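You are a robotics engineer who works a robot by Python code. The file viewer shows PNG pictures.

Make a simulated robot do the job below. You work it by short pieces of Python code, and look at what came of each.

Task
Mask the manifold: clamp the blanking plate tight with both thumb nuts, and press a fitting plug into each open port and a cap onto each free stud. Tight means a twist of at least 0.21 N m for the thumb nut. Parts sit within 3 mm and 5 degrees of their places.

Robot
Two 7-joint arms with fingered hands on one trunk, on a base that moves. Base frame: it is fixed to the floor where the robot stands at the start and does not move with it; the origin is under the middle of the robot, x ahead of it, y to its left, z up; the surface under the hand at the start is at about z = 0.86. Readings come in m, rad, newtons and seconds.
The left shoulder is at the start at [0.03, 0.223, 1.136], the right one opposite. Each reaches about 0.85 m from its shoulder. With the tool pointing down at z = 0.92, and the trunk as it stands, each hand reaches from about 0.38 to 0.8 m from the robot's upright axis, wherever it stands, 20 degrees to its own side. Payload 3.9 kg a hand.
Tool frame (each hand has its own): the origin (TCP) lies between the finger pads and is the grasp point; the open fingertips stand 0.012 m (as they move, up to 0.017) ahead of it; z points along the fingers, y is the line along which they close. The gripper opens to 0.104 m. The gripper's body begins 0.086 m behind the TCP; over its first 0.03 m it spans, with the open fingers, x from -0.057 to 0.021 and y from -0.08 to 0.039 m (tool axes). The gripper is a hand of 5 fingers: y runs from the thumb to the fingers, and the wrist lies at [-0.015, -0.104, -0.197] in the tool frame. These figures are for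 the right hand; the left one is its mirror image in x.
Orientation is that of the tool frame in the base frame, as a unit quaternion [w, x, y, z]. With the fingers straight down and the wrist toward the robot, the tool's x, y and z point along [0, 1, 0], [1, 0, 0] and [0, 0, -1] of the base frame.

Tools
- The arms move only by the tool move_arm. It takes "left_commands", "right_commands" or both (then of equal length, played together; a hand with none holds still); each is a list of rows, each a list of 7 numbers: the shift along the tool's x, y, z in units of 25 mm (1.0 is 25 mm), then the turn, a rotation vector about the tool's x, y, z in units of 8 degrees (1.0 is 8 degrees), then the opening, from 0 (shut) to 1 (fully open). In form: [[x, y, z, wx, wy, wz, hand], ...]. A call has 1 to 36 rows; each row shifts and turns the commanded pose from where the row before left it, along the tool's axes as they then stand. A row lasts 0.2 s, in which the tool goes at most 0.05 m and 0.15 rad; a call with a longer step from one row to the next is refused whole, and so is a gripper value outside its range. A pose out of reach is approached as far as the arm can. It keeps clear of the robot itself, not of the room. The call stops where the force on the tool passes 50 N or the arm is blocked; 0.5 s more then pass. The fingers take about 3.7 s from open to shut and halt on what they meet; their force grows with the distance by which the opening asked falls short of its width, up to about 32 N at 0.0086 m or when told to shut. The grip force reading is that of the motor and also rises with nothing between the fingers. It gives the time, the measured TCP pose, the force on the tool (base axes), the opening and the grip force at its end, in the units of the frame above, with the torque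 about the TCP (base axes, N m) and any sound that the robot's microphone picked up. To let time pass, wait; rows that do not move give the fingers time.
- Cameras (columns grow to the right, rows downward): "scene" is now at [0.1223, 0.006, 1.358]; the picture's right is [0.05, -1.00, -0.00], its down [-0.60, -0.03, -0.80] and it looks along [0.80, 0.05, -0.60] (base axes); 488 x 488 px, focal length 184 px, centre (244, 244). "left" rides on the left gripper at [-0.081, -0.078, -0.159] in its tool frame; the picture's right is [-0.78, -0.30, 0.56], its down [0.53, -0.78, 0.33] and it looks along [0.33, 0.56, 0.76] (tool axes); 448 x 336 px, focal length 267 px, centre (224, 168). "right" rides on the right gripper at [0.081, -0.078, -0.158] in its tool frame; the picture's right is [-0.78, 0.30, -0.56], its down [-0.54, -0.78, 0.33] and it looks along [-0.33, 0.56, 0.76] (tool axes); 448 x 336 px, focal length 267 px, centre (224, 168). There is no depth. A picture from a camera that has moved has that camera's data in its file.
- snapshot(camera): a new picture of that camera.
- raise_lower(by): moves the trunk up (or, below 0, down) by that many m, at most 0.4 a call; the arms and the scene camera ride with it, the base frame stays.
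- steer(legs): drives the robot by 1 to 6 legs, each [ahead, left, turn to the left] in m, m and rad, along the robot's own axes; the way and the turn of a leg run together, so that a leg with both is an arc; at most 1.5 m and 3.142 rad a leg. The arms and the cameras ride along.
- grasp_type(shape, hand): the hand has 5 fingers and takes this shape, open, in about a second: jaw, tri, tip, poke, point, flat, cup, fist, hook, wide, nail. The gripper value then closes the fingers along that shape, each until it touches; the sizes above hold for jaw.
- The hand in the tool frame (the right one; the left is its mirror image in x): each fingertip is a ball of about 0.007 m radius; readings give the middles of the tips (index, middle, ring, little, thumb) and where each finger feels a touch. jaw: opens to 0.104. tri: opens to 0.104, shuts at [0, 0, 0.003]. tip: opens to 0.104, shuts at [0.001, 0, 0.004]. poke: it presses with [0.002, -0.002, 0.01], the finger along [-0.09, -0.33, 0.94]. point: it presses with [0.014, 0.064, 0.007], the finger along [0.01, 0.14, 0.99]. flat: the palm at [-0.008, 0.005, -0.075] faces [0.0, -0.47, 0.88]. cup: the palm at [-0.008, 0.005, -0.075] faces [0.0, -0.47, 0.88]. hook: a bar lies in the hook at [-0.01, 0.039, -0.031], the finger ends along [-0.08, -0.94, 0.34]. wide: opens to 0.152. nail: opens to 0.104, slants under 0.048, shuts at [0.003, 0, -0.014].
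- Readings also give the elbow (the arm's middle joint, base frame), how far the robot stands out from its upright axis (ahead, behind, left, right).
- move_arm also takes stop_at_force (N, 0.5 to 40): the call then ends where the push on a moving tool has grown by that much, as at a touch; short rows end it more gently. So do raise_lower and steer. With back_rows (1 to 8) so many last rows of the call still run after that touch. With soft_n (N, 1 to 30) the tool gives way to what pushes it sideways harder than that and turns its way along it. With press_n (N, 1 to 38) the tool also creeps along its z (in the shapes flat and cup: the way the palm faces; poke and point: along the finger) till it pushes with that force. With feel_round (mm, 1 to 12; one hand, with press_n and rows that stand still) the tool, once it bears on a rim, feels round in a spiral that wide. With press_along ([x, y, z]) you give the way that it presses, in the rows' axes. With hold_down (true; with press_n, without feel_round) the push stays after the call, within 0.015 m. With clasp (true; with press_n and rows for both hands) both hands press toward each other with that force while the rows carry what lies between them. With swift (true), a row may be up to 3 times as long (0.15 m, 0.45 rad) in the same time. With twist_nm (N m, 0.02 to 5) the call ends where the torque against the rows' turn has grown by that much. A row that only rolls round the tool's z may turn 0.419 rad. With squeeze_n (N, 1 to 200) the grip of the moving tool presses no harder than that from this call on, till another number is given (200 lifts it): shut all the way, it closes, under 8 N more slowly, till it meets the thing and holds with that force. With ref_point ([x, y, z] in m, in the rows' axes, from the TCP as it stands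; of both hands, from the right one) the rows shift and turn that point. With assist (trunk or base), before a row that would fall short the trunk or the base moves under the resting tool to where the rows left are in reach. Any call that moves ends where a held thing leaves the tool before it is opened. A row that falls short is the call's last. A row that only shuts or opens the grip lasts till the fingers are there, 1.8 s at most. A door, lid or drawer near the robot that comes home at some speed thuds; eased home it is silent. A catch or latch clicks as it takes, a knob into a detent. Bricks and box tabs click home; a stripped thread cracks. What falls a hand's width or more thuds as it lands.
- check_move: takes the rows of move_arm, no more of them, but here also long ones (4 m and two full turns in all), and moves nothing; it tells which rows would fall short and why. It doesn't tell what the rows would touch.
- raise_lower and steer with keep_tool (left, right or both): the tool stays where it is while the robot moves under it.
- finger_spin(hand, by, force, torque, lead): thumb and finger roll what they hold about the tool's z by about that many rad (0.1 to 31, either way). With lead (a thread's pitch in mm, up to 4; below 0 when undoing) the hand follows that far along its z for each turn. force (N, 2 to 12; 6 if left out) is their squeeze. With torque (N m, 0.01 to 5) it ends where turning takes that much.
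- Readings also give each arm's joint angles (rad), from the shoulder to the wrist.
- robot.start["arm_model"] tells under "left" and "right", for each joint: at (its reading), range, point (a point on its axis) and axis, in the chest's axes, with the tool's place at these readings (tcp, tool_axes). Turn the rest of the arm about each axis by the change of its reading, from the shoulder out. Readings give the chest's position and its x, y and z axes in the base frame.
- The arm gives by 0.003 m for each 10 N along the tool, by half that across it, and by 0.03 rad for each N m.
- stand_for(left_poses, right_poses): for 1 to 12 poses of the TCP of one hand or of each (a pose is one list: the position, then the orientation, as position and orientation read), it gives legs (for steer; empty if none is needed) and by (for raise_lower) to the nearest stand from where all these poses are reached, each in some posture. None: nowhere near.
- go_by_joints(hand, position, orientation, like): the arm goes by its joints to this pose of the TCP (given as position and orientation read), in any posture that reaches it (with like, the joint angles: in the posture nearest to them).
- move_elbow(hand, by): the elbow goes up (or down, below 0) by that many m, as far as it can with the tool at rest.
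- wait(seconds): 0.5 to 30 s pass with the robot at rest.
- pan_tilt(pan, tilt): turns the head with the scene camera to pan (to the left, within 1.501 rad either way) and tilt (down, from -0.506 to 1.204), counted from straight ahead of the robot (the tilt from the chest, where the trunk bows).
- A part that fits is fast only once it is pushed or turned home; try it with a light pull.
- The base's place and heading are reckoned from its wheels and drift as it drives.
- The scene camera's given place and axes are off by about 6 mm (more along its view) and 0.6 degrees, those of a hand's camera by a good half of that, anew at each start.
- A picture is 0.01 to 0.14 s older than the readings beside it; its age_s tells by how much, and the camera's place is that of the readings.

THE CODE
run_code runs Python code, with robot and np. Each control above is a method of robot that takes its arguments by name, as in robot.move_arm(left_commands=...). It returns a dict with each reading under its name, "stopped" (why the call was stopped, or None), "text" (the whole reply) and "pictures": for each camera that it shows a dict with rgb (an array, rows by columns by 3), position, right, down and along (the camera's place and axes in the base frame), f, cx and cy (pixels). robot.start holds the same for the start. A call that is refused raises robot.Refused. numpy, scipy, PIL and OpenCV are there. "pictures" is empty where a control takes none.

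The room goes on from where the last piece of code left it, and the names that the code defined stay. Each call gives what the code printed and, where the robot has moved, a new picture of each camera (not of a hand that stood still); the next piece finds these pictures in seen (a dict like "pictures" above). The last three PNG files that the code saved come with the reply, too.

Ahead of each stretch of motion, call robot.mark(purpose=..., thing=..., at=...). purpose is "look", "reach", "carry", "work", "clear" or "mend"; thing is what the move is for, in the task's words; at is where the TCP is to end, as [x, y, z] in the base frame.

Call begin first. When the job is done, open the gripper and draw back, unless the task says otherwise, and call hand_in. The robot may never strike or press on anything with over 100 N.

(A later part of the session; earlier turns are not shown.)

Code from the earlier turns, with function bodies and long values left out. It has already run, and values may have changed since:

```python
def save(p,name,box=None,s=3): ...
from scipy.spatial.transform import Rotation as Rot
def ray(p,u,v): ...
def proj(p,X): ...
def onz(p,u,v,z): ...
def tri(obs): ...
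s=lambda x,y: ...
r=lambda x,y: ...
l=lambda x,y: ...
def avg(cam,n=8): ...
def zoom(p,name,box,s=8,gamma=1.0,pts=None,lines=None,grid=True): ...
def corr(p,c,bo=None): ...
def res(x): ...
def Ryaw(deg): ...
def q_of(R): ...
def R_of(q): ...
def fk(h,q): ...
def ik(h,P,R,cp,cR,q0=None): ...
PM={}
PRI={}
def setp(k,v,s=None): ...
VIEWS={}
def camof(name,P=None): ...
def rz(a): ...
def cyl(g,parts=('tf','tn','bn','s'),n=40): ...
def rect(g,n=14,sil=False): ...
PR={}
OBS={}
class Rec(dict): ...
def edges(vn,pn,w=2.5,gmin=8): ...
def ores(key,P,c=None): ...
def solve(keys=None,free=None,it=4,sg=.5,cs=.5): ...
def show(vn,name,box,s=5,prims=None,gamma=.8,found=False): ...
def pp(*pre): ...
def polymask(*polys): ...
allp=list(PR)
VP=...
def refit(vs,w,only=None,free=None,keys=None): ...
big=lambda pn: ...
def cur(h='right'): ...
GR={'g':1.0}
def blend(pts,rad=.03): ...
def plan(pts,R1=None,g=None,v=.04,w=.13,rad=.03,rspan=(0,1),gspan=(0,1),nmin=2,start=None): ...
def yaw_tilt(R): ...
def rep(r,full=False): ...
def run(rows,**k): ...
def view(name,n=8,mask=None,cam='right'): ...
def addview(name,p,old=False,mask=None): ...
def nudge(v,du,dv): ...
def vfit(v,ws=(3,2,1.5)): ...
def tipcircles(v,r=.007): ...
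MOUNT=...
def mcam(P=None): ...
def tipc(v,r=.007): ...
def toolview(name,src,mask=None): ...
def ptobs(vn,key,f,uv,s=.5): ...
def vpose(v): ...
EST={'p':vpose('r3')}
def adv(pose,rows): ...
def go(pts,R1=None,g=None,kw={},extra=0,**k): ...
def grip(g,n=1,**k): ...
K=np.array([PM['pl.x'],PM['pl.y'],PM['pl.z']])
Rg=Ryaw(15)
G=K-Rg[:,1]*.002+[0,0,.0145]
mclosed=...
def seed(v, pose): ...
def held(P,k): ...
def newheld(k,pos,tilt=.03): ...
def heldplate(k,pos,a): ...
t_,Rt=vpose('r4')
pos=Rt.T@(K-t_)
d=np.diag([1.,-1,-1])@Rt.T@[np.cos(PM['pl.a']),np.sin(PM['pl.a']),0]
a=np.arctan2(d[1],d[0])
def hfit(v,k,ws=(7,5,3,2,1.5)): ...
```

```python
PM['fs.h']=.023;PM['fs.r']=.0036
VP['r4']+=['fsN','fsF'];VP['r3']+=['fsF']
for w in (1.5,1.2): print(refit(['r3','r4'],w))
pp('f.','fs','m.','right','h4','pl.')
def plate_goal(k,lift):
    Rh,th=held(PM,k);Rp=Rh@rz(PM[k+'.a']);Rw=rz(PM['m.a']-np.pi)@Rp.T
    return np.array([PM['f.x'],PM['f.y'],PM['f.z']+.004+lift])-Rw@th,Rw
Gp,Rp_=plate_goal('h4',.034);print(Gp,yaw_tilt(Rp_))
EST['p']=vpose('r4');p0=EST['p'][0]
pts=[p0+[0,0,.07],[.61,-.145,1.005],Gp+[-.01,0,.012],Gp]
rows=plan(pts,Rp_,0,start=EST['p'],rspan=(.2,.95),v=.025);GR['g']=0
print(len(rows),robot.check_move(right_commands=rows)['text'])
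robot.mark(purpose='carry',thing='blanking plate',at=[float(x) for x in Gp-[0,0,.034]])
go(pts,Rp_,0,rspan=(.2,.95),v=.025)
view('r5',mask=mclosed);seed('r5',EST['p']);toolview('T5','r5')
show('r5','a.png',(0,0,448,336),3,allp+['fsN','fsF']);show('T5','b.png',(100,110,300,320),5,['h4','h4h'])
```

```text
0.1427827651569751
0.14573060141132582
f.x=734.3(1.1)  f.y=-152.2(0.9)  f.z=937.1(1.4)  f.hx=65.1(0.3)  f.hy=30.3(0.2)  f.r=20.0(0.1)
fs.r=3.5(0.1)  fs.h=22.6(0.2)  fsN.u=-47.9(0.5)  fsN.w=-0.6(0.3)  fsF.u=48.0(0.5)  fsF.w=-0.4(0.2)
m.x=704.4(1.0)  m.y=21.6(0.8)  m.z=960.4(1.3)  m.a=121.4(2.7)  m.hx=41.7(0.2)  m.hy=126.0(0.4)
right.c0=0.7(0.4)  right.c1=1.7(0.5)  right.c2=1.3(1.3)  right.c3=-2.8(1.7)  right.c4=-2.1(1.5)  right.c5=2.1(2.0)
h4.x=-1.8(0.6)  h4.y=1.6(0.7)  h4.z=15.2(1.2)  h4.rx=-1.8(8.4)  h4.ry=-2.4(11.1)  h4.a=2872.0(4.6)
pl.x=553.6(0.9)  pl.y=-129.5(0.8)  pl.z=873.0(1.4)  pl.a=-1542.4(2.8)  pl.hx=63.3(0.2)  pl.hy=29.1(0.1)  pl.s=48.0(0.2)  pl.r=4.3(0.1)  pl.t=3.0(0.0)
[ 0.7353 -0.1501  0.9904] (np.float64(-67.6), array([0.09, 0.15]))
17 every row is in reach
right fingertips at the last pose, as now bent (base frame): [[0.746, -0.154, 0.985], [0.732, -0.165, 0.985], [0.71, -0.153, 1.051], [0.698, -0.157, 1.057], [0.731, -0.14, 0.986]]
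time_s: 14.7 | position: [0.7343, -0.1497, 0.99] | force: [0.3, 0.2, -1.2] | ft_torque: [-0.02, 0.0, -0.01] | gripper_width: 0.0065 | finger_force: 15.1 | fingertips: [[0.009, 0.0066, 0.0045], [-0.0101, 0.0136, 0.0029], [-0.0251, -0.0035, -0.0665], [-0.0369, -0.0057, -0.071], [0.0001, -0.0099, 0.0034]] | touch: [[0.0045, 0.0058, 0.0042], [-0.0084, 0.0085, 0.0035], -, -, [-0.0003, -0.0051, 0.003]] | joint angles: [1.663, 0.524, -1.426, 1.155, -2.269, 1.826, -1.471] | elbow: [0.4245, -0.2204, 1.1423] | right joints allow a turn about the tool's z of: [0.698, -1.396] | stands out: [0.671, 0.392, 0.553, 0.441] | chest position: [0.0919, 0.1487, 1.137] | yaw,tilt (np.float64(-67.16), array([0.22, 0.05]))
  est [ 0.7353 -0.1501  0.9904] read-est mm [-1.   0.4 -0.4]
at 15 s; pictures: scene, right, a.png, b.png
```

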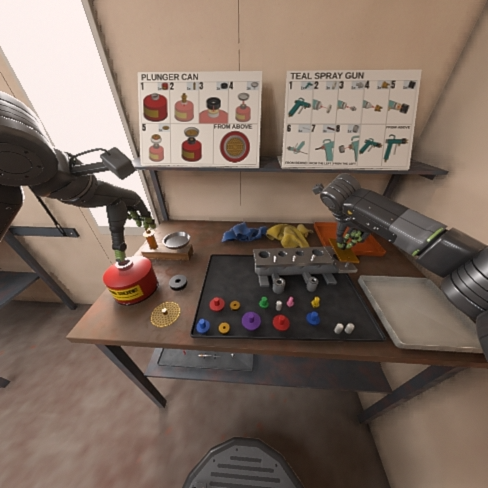

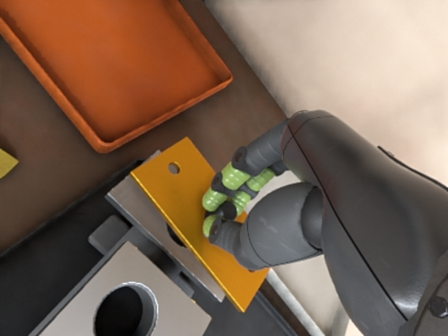

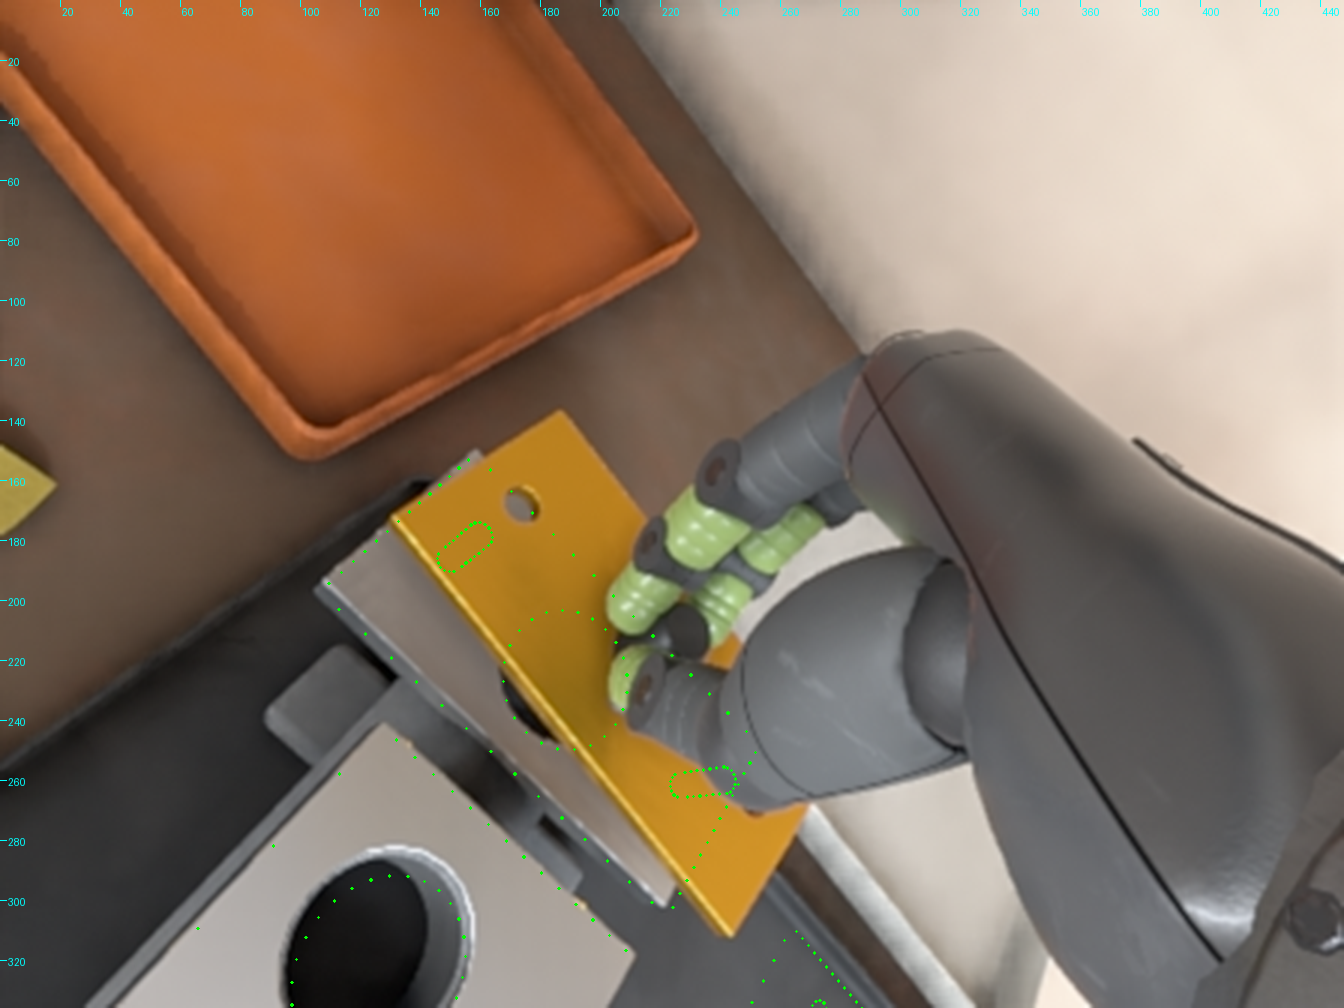

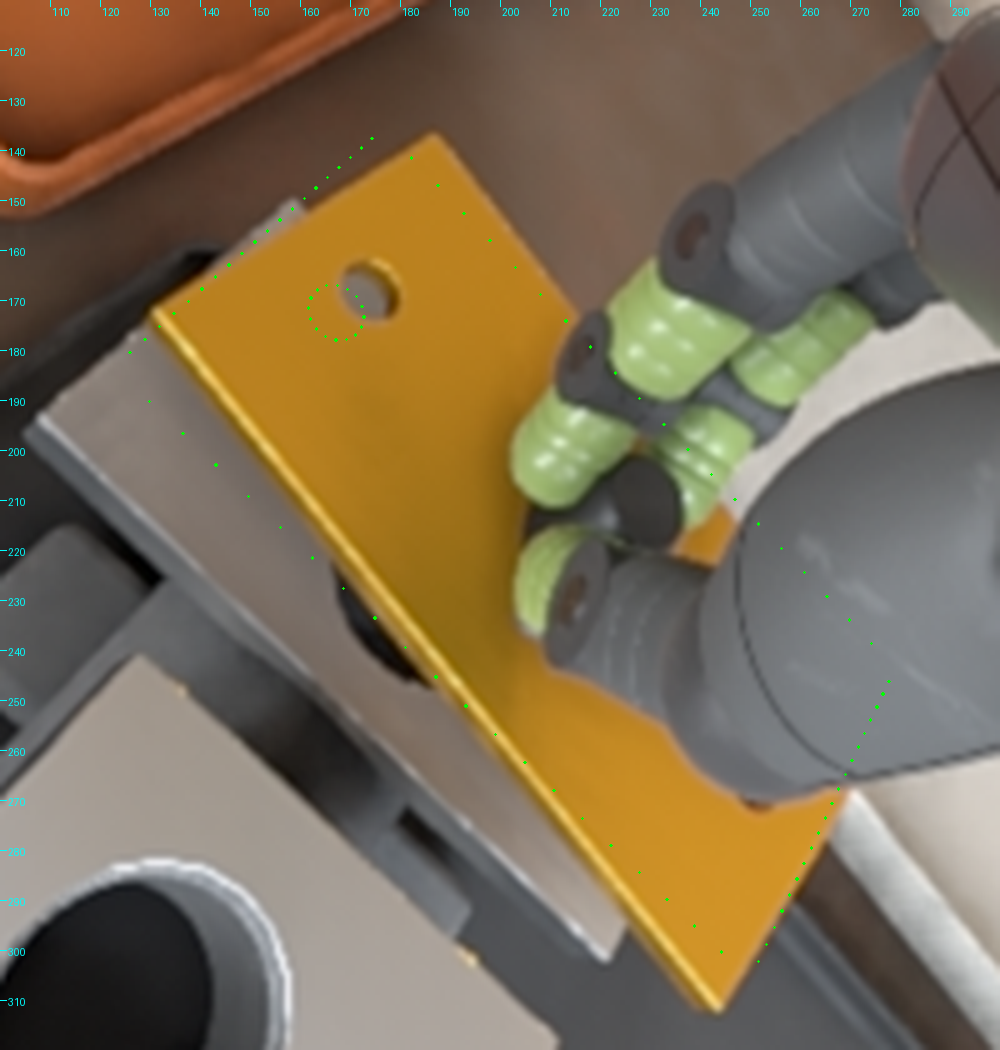

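```python
setp('ch',.0012,.0005)
def port(g,n=32,outer=False):
    def make(cam):
        x,y,z,r=g(PM);A=np.linspace(-np.pi,np.pi,n,endpoint=False)
        X=np.stack([x+r*np.cos(A),y+r*np.sin(A),z+0*A],1);nr=np.stack([-np.cos(A),-np.sin(A),1+0*A],1)
        vis=(((cam-X)*nr).sum(1)>0).astype(float)
        if outer: A=A[vis>0];vis=0*A
        def f(P):
            x,y,z,r=g(P);rr=r+P['ch']*(1-vis)
            return np.stack([x+rr*np.cos(A),y+rr*np.sin(A),z-P['ch']*vis],1)
        return f,np.stack([-np.sin(A),np.cos(A),0*A],1)
    return make
setp('m.dz',.0005,.0005);setp('b.dz',.0005,.0005);setp('f.dz',.0005,.0005)
for k in ('p1','p2','p3','p4'):
    PR[k]=port(lambda P,k=k:(P[k+'.x'],P[k+'.y'],P['m.z']+P['m.dz'],P[k+'.r']))
    PR[k+'o']=port(lambda P,k=k:(P[k+'.x'],P[k+'.y'],P['m.z']+P['m.dz'],P[k+'.r']),outer=True)
for k in ('b1','b2'): PR[k+'i']=port(lambda P,k=k:(P[k+'.x'],P[k+'.y'],P['b.z']+P['b.dz'],P[k+'.r']),20)
PR['flport']=port(lambda P:(P['f.x'],P['f.y'],P['f.z']+P['f.dz'],P['f.r']))
for v in ('s0','s1'):
    for k in ('p1','p2','p3','p4','flport'): OBS.pop((v,k),None)
VP['s0']=VP['s1']=[k for k in VP['s0'] if k not in ('p1','p2','p3','p4','flport')]
VIEWS['r5']['mask']=mclosed|polymask([(127,171),(187,134),(275,265),(243,316)])
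VP['r5']=['top','flange','flport']
print(vfit('r5',(4,3,2)))
PM['p4.r']=.0178;PM['p4.x']+=.001;PM['p4.y']-=.001
VP['r5']+=['p4']
for w in (4,3,2): print(refit(['r5'],w))
WV=[v for v in VP if not v.startswith('T')]
for w in (1.5,1.5): print(refit(WV,w))
heldplate('h5',[PM['h4.x'],PM['h4.y'],PM['h4.z']],PM['h4.a']-.14);VP['T5']=['h5','h5h'];VIEWS['T5']['mask']=mclosed
print(hfit('T5','h5'));pp('h5','right','r5','f.','fs','m.','p1','p2','p3','p4','b1','b2','ch')
print(vpose('r5')[0],yaw_tilt(vpose('r5')[1]))
show('r5','a.png',(80,130,280,336),6);show('T5','b.png',(110,120,290,320),6,['h5','h5h'])
```

```text
0.2718764172680214
0.14832698012471518
0.14805130048533394
0.14755602853721012
0.13427962522026038
0.13169835212887188
0.1110036297707946
h5.x=-3.8(0.1)  h5.y=2.5(0.2)  h5.z=16.6(0.3)  h5.rx=25.6(5.9)  h5.ry=-15.3(10.9)  h5.a=2734.9(4.3)
right.c0=0.7(0.4)  right.c1=2.0(0.5)  right.c2=2.3(1.1)  right.c3=-2.8(1.7)  right.c4=-2.2(1.5)  right.c5=1.5(1.9)
r5.v0=1.0(0.7)  r5.v1=0.4(0.7)  r5.v2=-0.5(0.7)  r5.v3=-0.5(1.8)  r5.v4=0.5(1.8)  r5.v5=-0.7(1.6)
f.x=735.5(0.7)  f.y=-153.0(0.8)  f.z=935.8(1.1)  f.hx=65.2(0.2)  f.hy=30.1(0.1)  f.r=20.2(0.1)  f.dz=0.3(0.2)
fs.r=3.5(0.1)  fs.h=22.6(0.2)  fsN.u=-48.0(0.5)  fsN.w=-0.5(0.3)  fsF.u=48.0(0.5)  fsF.w=-0.1(0.2)
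m.x=705.4(0.7)  m.y=21.4(0.7)  m.z=959.0(1.0)  m.a=121.0(2.5)  m.hx=41.7(0.1)  m.hy=126.3(0.3)  m.dz=0.6(0.2)
p1.x=704.0(0.8)  p1.y=115.1(0.8)  p1.r=18.6(0.1)
p2.x=711.3(0.8)  p2.y=53.3(0.8)  p2.r=13.9(0.1)
p3.x=718.5(0.7)  p3.y=-8.4(0.7)  p3.r=13.6(0.1)
p4.x=725.5(0.7)  p4.y=-69.7(0.7)  p4.r=17.6(0.1)
b1.x=622.8(0.7)  b1.y=64.4(0.7)  b1.r=9.0(0.1)  b1.ro=17.5(0.1)
b2.x=636.0(0.6)  b2.y=-44.6(0.6)  b2.r=5.9(0.1)  b2.ro=14.6(0.1)
ch=0.8(0.2)
[ 0.7349 -0.1486  0.9911] (np.float64(-67.18), array([0.22, 0.13]))
at 15 s; pictures: a.png, b.png
```

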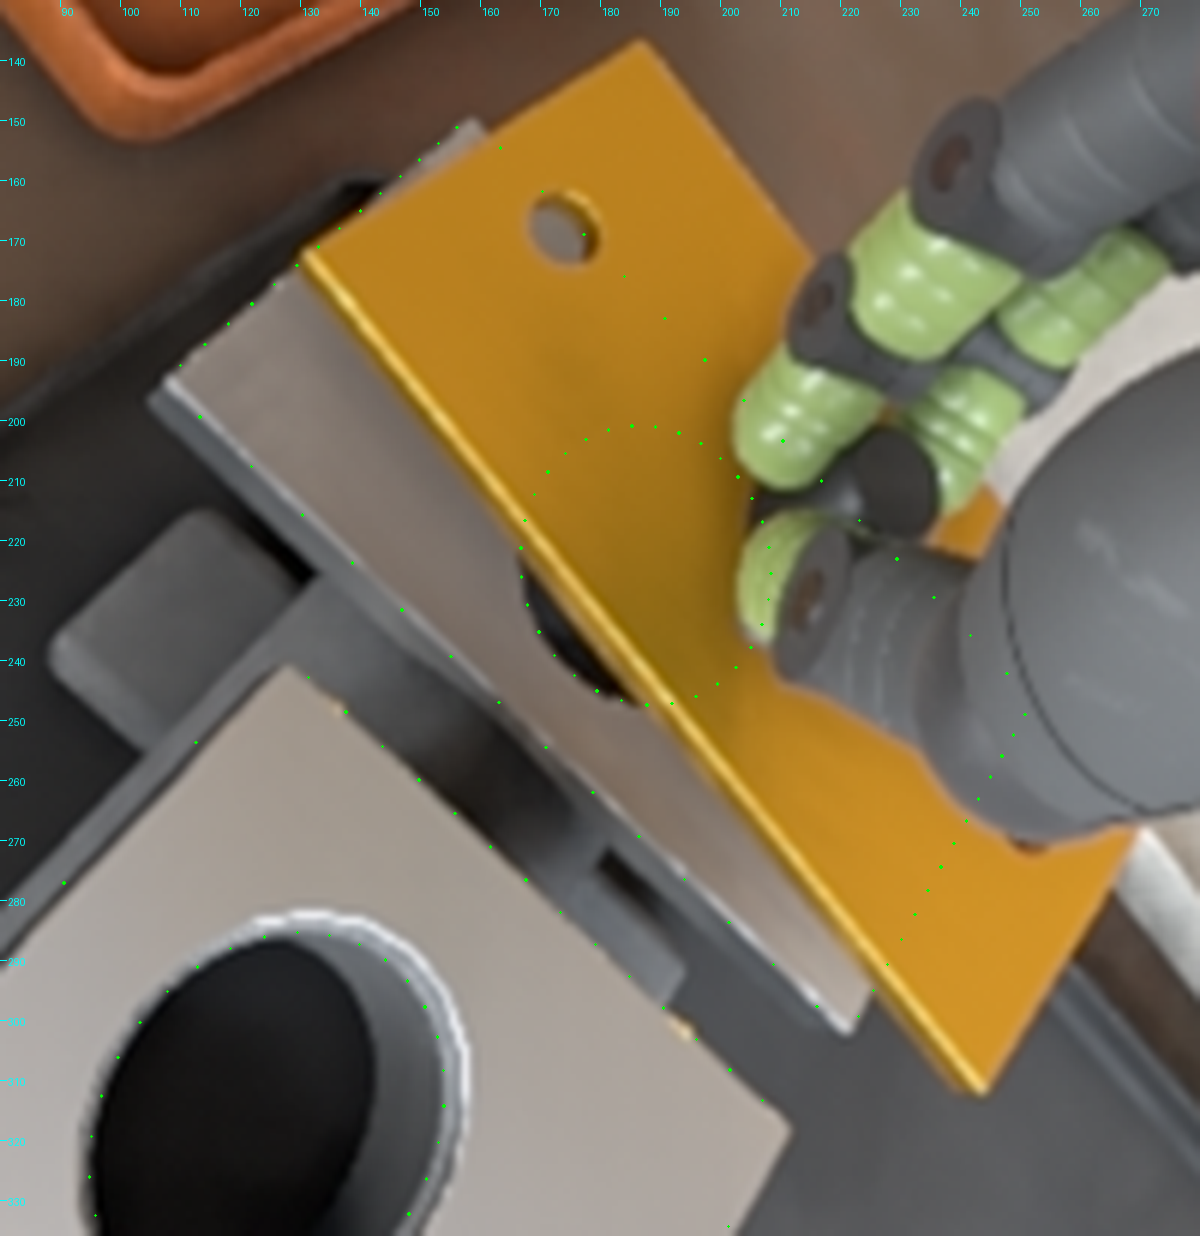

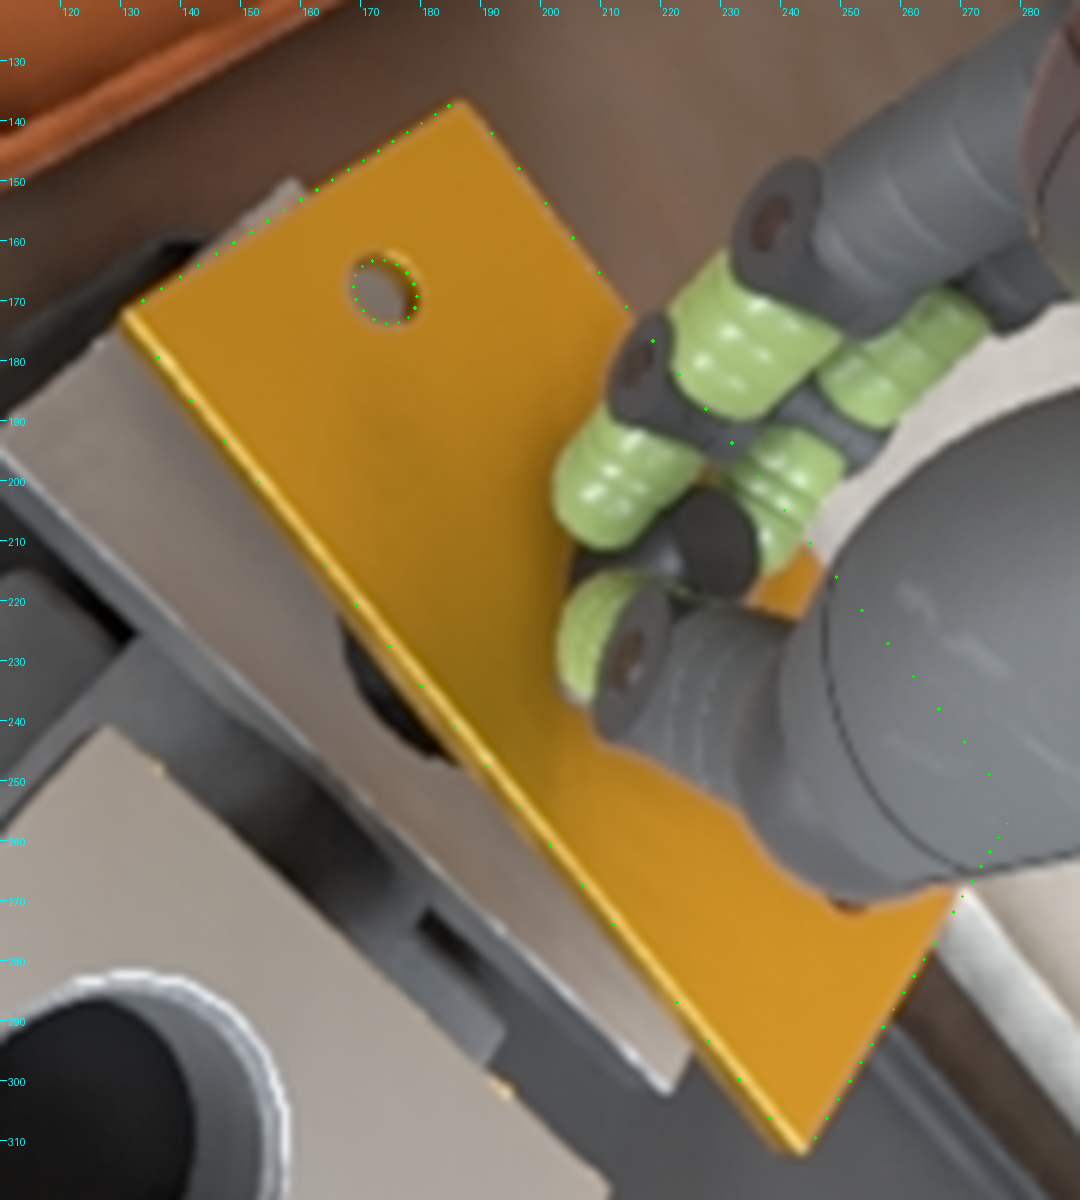

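```python
setp('pl.cx',.0632,.0005);setp('pl.cy',.029,.0005)
def platepts(k):
    def f(P):
        X=np.array([[-P['pl.cx'],P['pl.cy'],-.0004],[-P['pl.cx'],-P['pl.cy'],-.0004],[P['pl.cx'],-P['pl.cy'],-.0004],[-P['pl.s'],0,0],[0,0,P['kn.h2']]])@rz(P[k+'.a']).T
        Rh,th=held(P,k);return X@Rh.T+th
    return f
setp('kn.h2',.02,.001)
heldplate('g4',[PM['h4.x'],PM['h4.y'],PM['h4.z']],PM['h4.a']);PRI['g4.rx']=PRI['g4.ry']=(0,.004)
heldplate('g5',[PM['h5.x'],PM['h5.y'],PM['h5.z']],PM['h5.a'])
ptobs('T4','g4',platepts('g4'),[(176.4,135.8),(123.4,183.2),(250,305),(167.6,172.6),(228.2,211.4)],.3)
ptobs('T5','g5',platepts('g5'),[(187,136.5),(131.2,172.5),(243.3,312.2),(174.3,168.3),(228.5,210.5)],.3)
print(solve([('T4','g4'),('T5','g5')],lambda n:n[:2] in('g4','g5') or n in('pl.cx','pl.cy','kn.h2'),it=8,cs=2))
pp('g4','g5','pl.c','kn');print(ores(('T4','g4'),PM),ores(('T5','g5'),PM))
setp('f.cx',.065,.0005);setp('f.cy',.0302,.0005)
flpts=lambda P:np.array([[P['f.cx'],-P['f.cy'],0],[P['f.cx'],P['f.cy'],0],[-P['f.cx'],P['f.cy'],0]])@rz(P['m.a']).T+[P['f.x'],P['f.y'],P['f.z']]
print(proj(camof('r5'),flpts(PM))-[(158.5,149.7),(107.8,193.5),(221.2,302.3)])
def holes_vs_studs(v,k):
    t_,Rt=vpose(v);Rh,th=held(PM,k)
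    for sg,s_ in((-1,'fsF'),(1,'fsN')):
        h=t_+Rt@(Rh@rz(PM[k+'.a'])@[sg*PM['pl.s'],0,-.004]+th)
        S_=rz(PM['m.a'])@[PM[s_+'.u'],PM[s_+'.w'],PM['fs.h']]+[PM['f.x'],PM['f.y'],PM['f.z']]
        print(k,s_,'hole-stud tip mm',np.round((h-S_)*1000,2))
holes_vs_studs('r5','g5');holes_vs_studs('r5','h5')
for k in('g5','h5'): G_,R__=plate_goal(k,.0255);print(G_,yaw_tilt(R__))
```

```text
0.11500189918911019
g4.x=-2.6(0.3)  g4.y=2.6(0.3)  g4.z=16.5(0.6)  g4.rx=1.6(3.6)  g4.ry=-0.5(3.5)  g4.a=2875.2(2.5)
g5.x=-3.9(0.3)  g5.y=3.3(0.3)  g5.z=17.4(0.6)  g5.rx=24.1(9.6)  g5.ry=-34.2(11.1)  g5.a=2727.9(3.6)
pl.cx=63.4(0.2)  pl.cy=29.0(0.2)
kn.r=7.6(0.1)  kn.h=19.9(0.3)  kn.h2=21.3(0.3)
[ 0.1209  0.0649 -0.0645  0.1091  0.0424 -0.0875 -0.024  -0.3318 -0.0564  0.2232] [ 0.1829  0.2208 -0.4233 -0.3316  0.0871 -0.265   0.0482  0.1014  0.132   0.3209]
[[ 0.0908 -0.1513]
 [-0.5807  0.2933]
 [-0.0776  0.2829]]
g5 fsF hole-stud tip mm [-2.57 -6.53  9.47]
g5 fsN hole-stud tip mm [-3.49  6.85 13.05]
h5 fsF hole-stud tip mm [-2.64 -5.31 11.1 ]
h5 fsN hole-stud tip mm [-3.62  7.39 13.07]
[ 0.7364 -0.1481  0.9828] (np.float64(-59.39), array([ 2.39, -0.19]))
[ 0.737  -0.1487  0.9819] (np.float64(-59.78), array([ 1.5 , -0.82]))
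at 15 s; pictures: none, as the robot has not moved
```

```python
Ga,Ra=plate_goal('g5',.0255);Gb,Rb=plate_goal('h5',.0255)
Rm_=Rot.from_matrix([Ra,Rb]).mean().as_matrix()
EST['p']=vpose('r5')
go([(Ga+Gb)/2],Rm_,0,w=.05,extra=1)
view('r6',mask=VIEWS['r5']['mask']);seed('r6',EST['p']);toolview('T6','r6',mclosed)
VP['r6']=['top','flange','p4'];print(vfit('r6'));print(vpose('r6')[0],yaw_tilt(vpose('r6')[1]))
show('r6','a.png',(100,120,290,336),6,['top','flange','p4','fsF','fsN'])
show('r6','b.png',(150,145,200,195),18,['fsF'])
```

```text
time_s: 15.8 | position: [0.7374, -0.1502, 0.9809] | force: [0.9, -0.1, -1.4] | ft_torque: [0.02, -0.05, -0.04] | gripper_width: 0.0065 | finger_force: 15.3 | fingertips: [[0.009, 0.0066, 0.0045], [-0.0101, 0.0136, 0.0029], [-0.0251, -0.0035, -0.0665], [-0.0369, -0.0057, -0.071], [0.0001, -0.0099, 0.0034]] | touch: [[0.004, 0.006, 0.0031], [-0.0078, 0.0086, 0.0038], -, -, [-0.0007, -0.0054, 0.0035]] | joint angles: [1.644, 0.579, -1.436, 1.25, -2.29, 1.742, -1.522] | elbow: [0.4137, -0.2364, 1.1402] | right joints allow a turn about the tool's z of: [0.873, -1.222] | stands out: [0.673, 0.392, 0.553, 0.457] | chest position: [0.0917, 0.1486, 1.137] | yaw,tilt (np.float64(-59.89), array([ 2.04, -0.52]))
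  est [ 0.7367 -0.1484  0.9823] read-est mm [ 0.7 -1.8 -1.4]
0.12392334037767434
[ 0.7373 -0.1489  0.9819] (np.float64(-59.94), array([ 1.92, -0.49]))
at 16 s; pictures: scene, right, a.png, b.png
```

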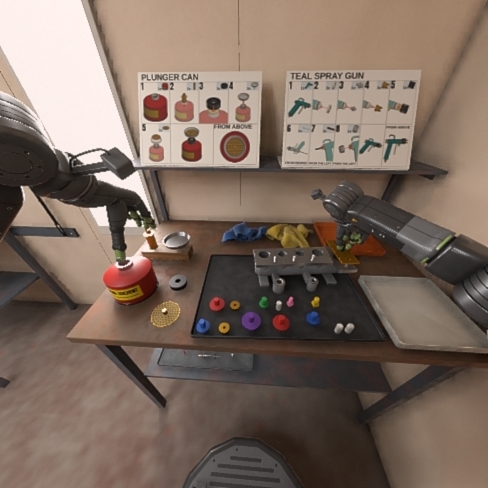

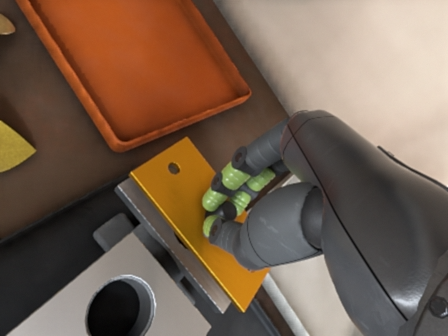

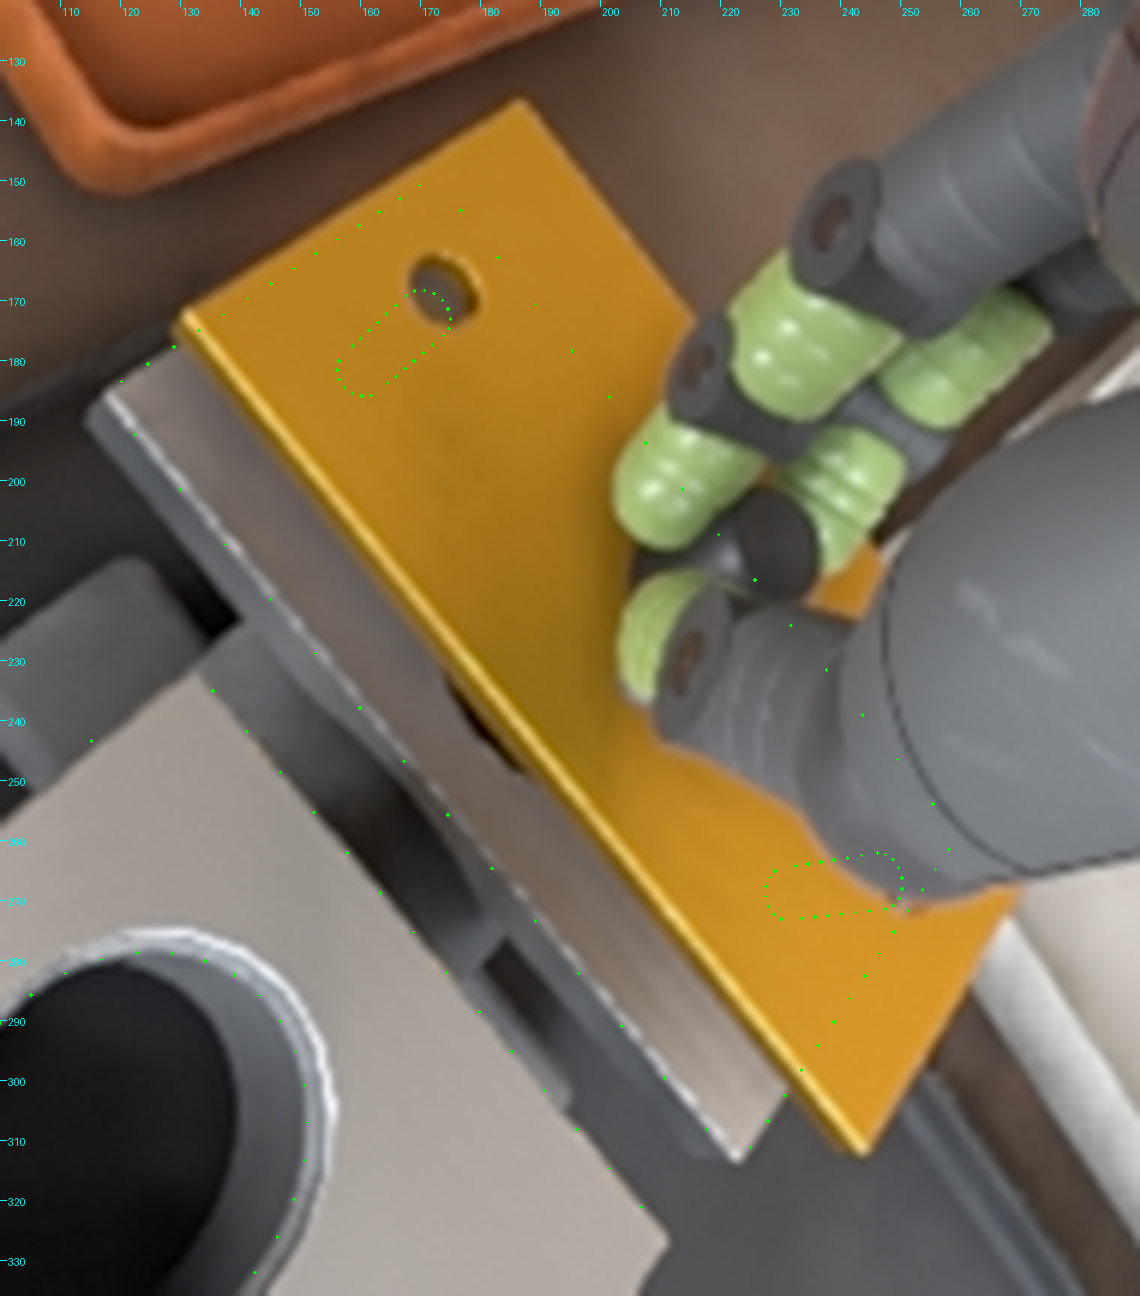

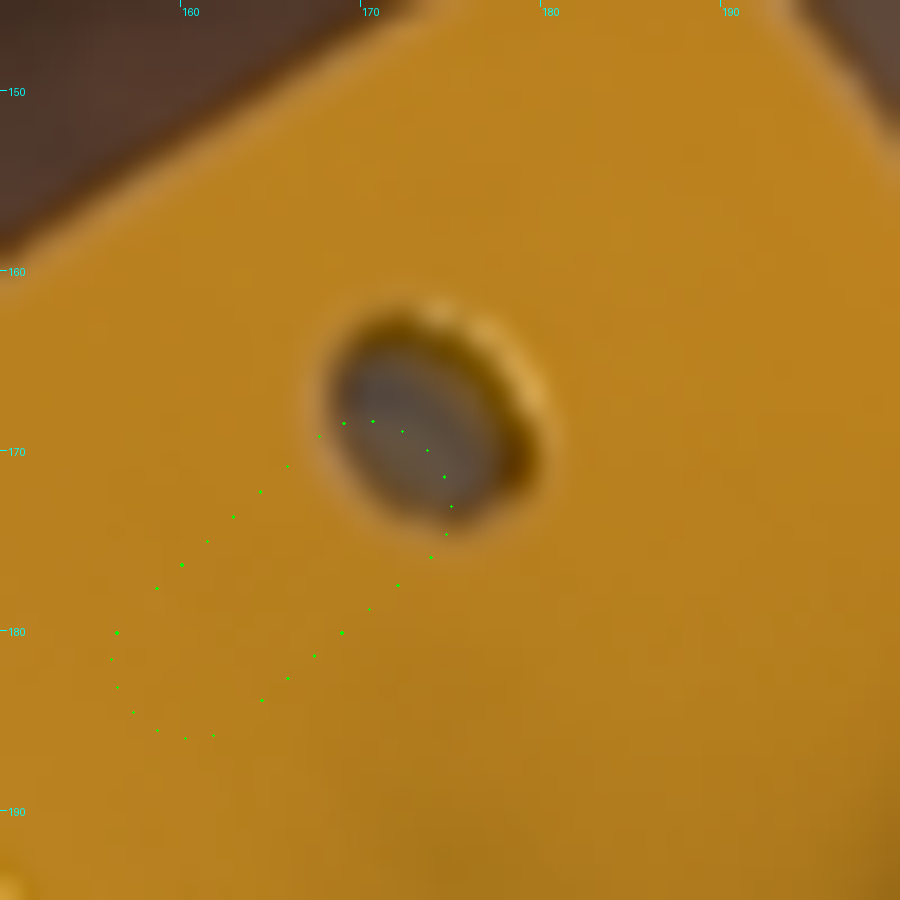

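```python
holes_vs_studs('r6','g5');holes_vs_studs('r6','h5')
print(proj(camof('r6'),flpts(PM))[1:]-[(117.8,185.7),(222.8,313.3)])
EST['p']=vpose('r6');Gm=(Ga+Gb)/2
rows=plan([Gm-[0,0,.0005]],Rm_,0,start=EST['p'])
e1=adv(EST['p'],rows);rows+=plan([Gm-[0,0,.009]],Rm_,0,start=e1,v=.0016)
e1=adv(EST['p'],rows);rows+=plan([Gm-[0,0,.029]],Rm_,0,start=e1,v=.004)
r=run(rows,stop_at_force=3)
EST['p']=cur() if r['stopped'] else adv(EST['p'],rows)
view('r7',mask=VIEWS['r5']['mask'])
show('r7','a.png',(100,120,290,336),6,['top','flange','p4','fsF','fsN'])
```

```text
g5 fsF hole-stud tip mm [ 0.84 -1.21  1.64]
g5 fsN hole-stud tip mm [0.44 0.03 2.47]
h5 fsF hole-stud tip mm [0.57 0.01 3.25]
h5 fsN hole-stud tip mm [0.25 0.56 2.47]
[[-0.7035  0.2789]
 [-0.1374  1.0052]]
time_s: 17.6 | position: [0.7368, -0.1501, 0.9797] | force: [-1.1, -0.9, 1.4] | ft_torque: [-0.02, 0.01, -0.01] | gripper_width: 0.0066 | finger_force: 15.8 | fingertips: [[0.0092, 0.006, 0.0041], [-0.0077, 0.0128, 0.0036], [-0.0251, -0.0035, -0.0665], [-0.0369, -0.0057, -0.071], [-0.0012, -0.0099, 0.0031]] | touch: [[0.0052, 0.0052, 0.0024], [-0.0063, 0.0099, 0.0027], -, -, [-0.0016, -0.0052, 0.0028]] | joint angles: [1.644, 0.581, -1.438, 1.255, -2.288, 1.738, -1.525] | elbow: [0.4137, -0.2364, 1.1402] | right joints allow a turn about the tool's z of: [0.873, -1.222] | stands out: [0.673, 0.392, 0.553, 0.458] | chest position: [0.0915, 0.1487, 1.137] | stopped in row 6 (right hand): the force on the tool changed by as much as was asked; the commanded pose now lies on the row's line, as far along as the tool got | yaw,tilt (np.float64(-59.27), array([ 1.82, -0.57]))
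at 18 s; pictures: scene, a.png
```

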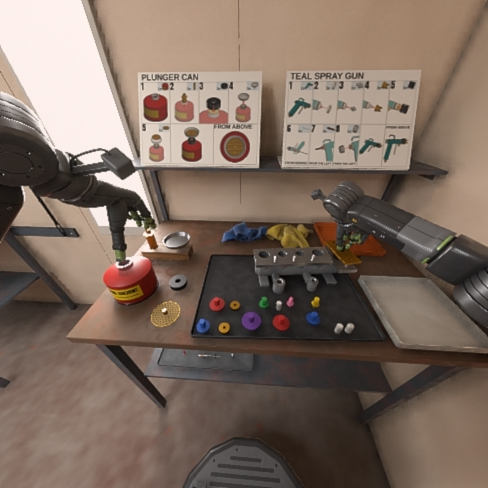

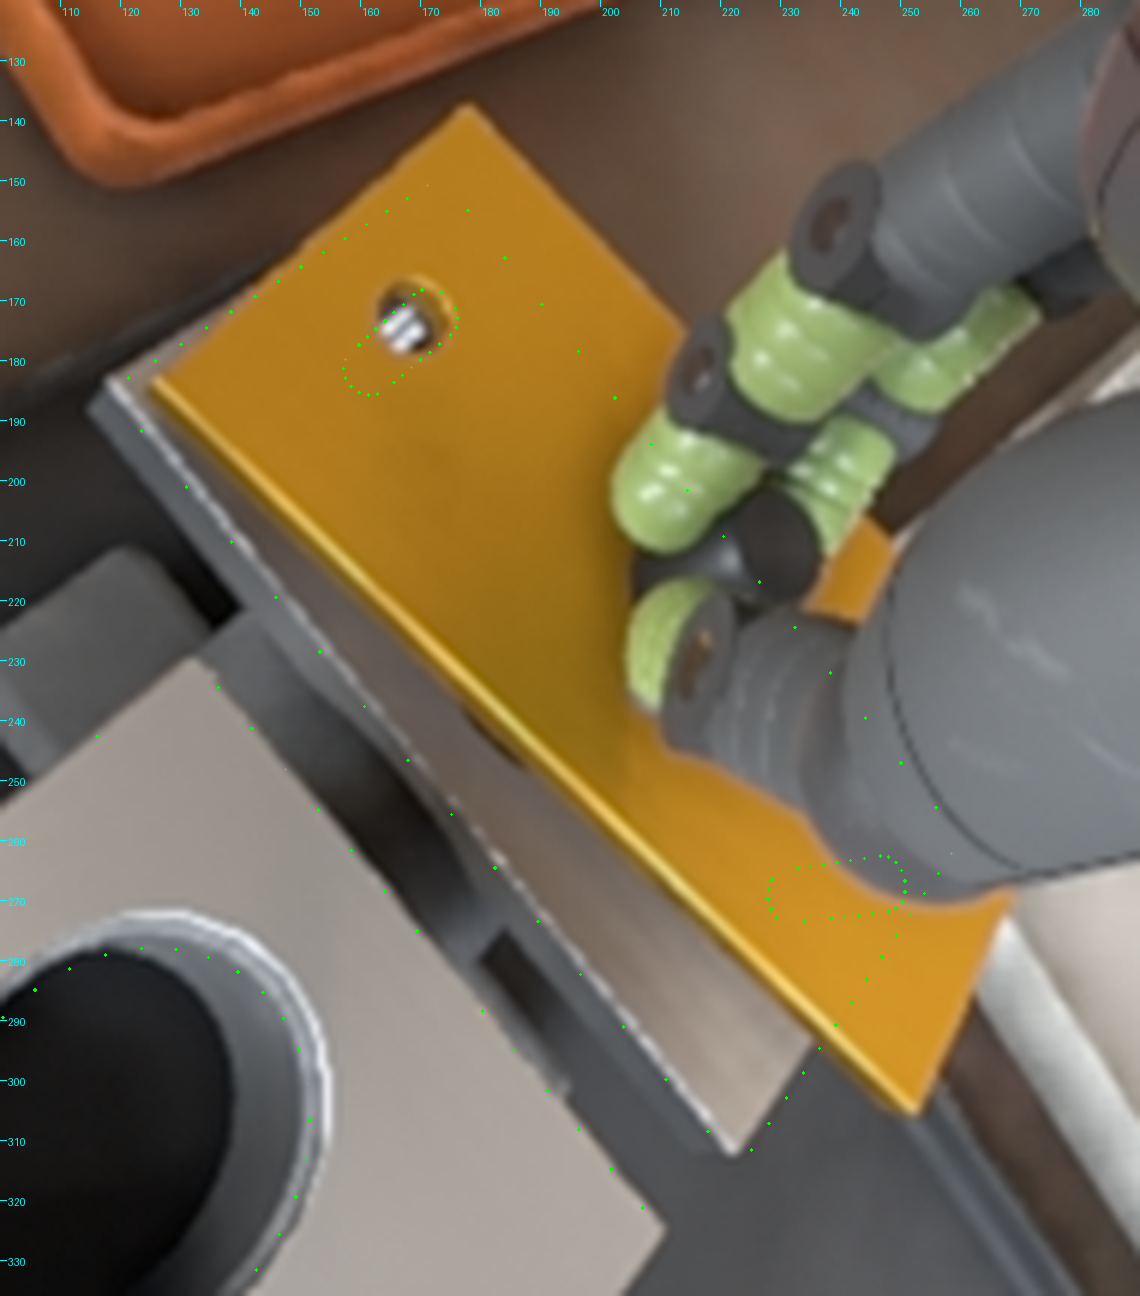

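```python
VIEWS['r7']['mask']=mclosed|polymask([(122,183),(178,134),(275,265),(252,309)])
VP['r7']=['top','flange','p4'];print(vfit('r7'));print(vpose('r7')[0],yaw_tilt(vpose('r7')[1]))
EST['p']=vpose('r7')
robot.mark(purpose='mend',thing='blanking plate',at=[float(x) for x in EST['p'][0]+[0,0,.002]])
Z=[0,0,0,0,0,0,0]
rows=[Z]*2+[[0,0,-.04,0,0,0,0]]*2+[Z]*3
run(rows,squeeze_n=7);EST['p']=adv(EST['p'],rows)
view('r8',mask=VIEWS['r5']['mask']|VIEWS['r7']['mask']);seed('r8',EST['p']);VP['r8']=VP['r7'];print(vfit('r8'));print(vpose('r8')[0],yaw_tilt(vpose('r8')[1]))
show('r8','a.png',(100,120,290,336),6,['top','flange','p4','fsF','fsN'])
```

```text
0.10540845224290643
[ 0.7364 -0.1482  0.9817] (np.float64(-59.52), array([ 1.8, -0.5]))
time_s: 19.0 | position: [0.7365, -0.1497, 0.9838] | force: [-0.3, -1.0, -1.2] | mean force: [0.27, 0.18, -1.75] | ft_torque: [-0.03, 0.02, 0.0] | gripper_width: 0.0058 | finger_force: 7.0 | fingertips: [[0.0094, 0.006, 0.0038], [-0.0096, 0.0134, 0.0038], [-0.0251, -0.0035, -0.0665], [-0.0369, -0.0057, -0.071], [-0.0006, -0.0119, 0.0035]] | touch: [[0.0049, 0.0045, 0.004], [-0.0073, 0.009, 0.0046], -, -, [-0.0013, -0.0047, 0.0029]] | joint angles: [1.648, 0.581, -1.436, 1.255, -2.286, 1.742, -1.527] | elbow: [0.4187, -0.2371, 1.1353] | right joints allow a turn about the tool's z of: [0.873, -1.222] | stands out: [0.673, 0.392, 0.553, 0.458] | chest position: [0.0918, 0.1487, 1.137] | yaw,tilt (np.float64(-59.27), array([ 1.79, -0.46]))
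0.1272251516484105
[ 0.7364 -0.1478  0.9831] (np.float64(-59.5), array([ 1.84, -0.42]))
at 19 s; pictures: scene, a.png
```

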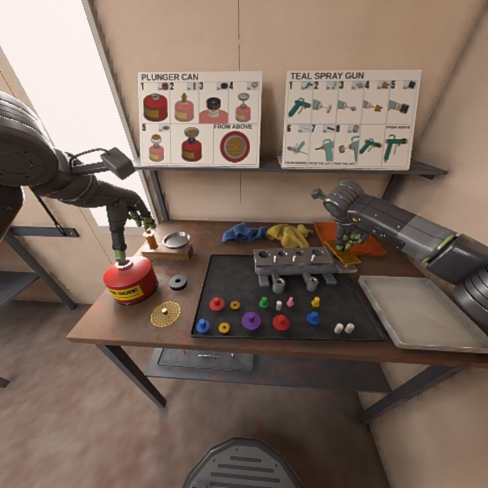

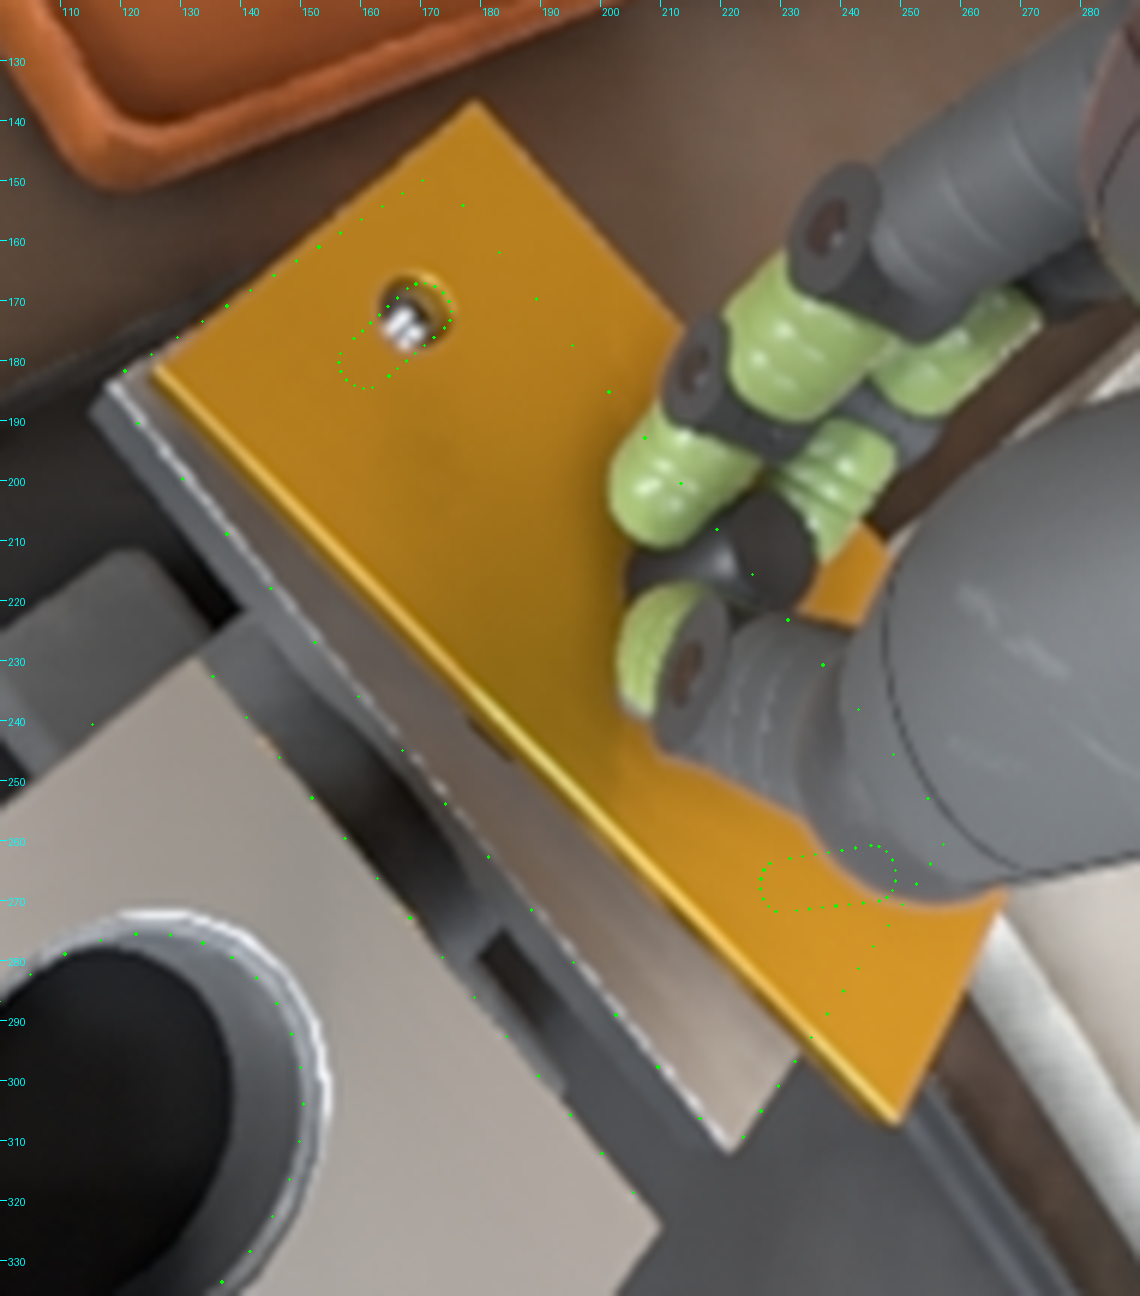

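```python
toolview('T8','r8',mclosed);toolview('T7','r7',mclosed)
def platefit(tv,n,pts,a0):
    heldplate('g'+n,[PM['g5.x'],PM['g5.y'],PM['g5.z']],a0)
    ptobs(tv,'g'+n,platepts('g'+n),pts,.3)
    solve([(tv,'g'+n)],lambda q:q.startswith('g'+n+'.'),it=8,cs=2);pp('g'+n+'.');print(np.round(ores((tv,'g'+n),PM),2))
platefit('T8','8',[(179,136.7),(126,181),(249.2,306.7),(169.5,171.8),(228,211.7)],2.85)
platefit('T7','7',[(177.8,137),(125.6,183),(252.2,305.2),(169.3,172.6),(228.3,210.5)],2.87)
holes_vs_studs('r7','g7');holes_vs_studs('r8','g8')
G_,R__=plate_goal('g8',.0255);print(G_,yaw_tilt(R__))
```

```text
g8.x=-3.6(0.1)  g8.y=3.1(0.2)  g8.z=17.6(0.3)  g8.rx=12.4(8.6)  g8.ry=-14.3(9.3)  g8.a=2839.2(3.3)
[ 0.23  0.17 -0.33  0.05 -0.16 -0.09 -0.03  0.06  0.33 -0.18]
g7.x=-3.9(0.1)  g7.y=3.7(0.2)  g7.z=17.2(0.3)  g7.rx=10.7(8.8)  g7.ry=-38.4(9.3)  g7.a=2858.5(3.2)
[ 0.28  0.28 -0.26 -0.08 -0.07 -0.19 -0.27 -0.08  0.36  0.1 ]
g7 fsF hole-stud tip mm [-1.04  5.67  1.53]
g7 fsN hole-stud tip mm [ 0.93 -6.1   2.65]
g8 fsF hole-stud tip mm [-0.71  5.9   3.66]
g8 fsN hole-stud tip mm [ 0.84 -4.15  2.48]
[ 0.7371 -0.1486  0.9829] (np.float64(-65.75), array([ 1.04, -0.31]))
at 19 s; pictures: none, as the robot has not moved
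```

```python
EST['p']=vpose('r8')
G_,R__=plate_goal('g8',.0262)
robot.mark(purpose='carry',thing='blanking plate',at=[float(x) for x in G_-[0,0,.026]])
go([G_],R__,0,w=.04,extra=1)
view('r9',mask=VIEWS['r8']['mask']);seed('r9',EST['p']);VP['r9']=VP['r7'];print(vfit('r9'));print(vpose('r9')[0],yaw_tilt(vpose('r9')[1]))
holes_vs_studs('r9','g8')
show('r9','a.png',(100,120,290,336),6,['top','flange','p4','fsF','fsN'])
```

```text
time_s: 20.3 | position: [0.7359, -0.1494, 0.9819] | force: [-0.3, -0.3, -0.3] | ft_torque: [-0.03, 0.01, 0.0] | gripper_width: 0.0051 | finger_force: 7.0 | fingertips: [[0.0094, 0.006, 0.0038], [-0.0087, 0.012, 0.0037], [-0.0251, -0.0035, -0.0665], [-0.0369, -0.0057, -0.071], [0.0004, -0.0115, 0.0032]] | touch: [[0.0047, 0.0039, 0.0038], [-0.0056, 0.0083, 0.0036], -, -, [0.0009, -0.006, 0.003]] | joint angles: [1.651, 0.538, -1.438, 1.189, -2.283, 1.801, -1.461] | elbow: [0.4251, -0.2261, 1.1371] | right joints allow a turn about the tool's z of: [0.698, -1.396] | stands out: [0.671, 0.392, 0.553, 0.445] | chest position: [0.0918, 0.1487, 1.137] | yaw,tilt (np.float64(-65.77), array([ 1.18, -0.57]))
  est [ 0.7371 -0.1486  0.9836] read-est mm [-1.2 -0.8 -1.7]
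0.13369354089841745
[ 0.7353 -0.1485  0.9829] (np.float64(-65.89), array([ 1.22, -0.46]))
g8 fsF hole-stud tip mm [-1.6   0.13  3.01]
g8 fsN hole-stud tip mm [-1.93  0.67  2.74]
at 20 s; pictures: scene, right, a.png
```

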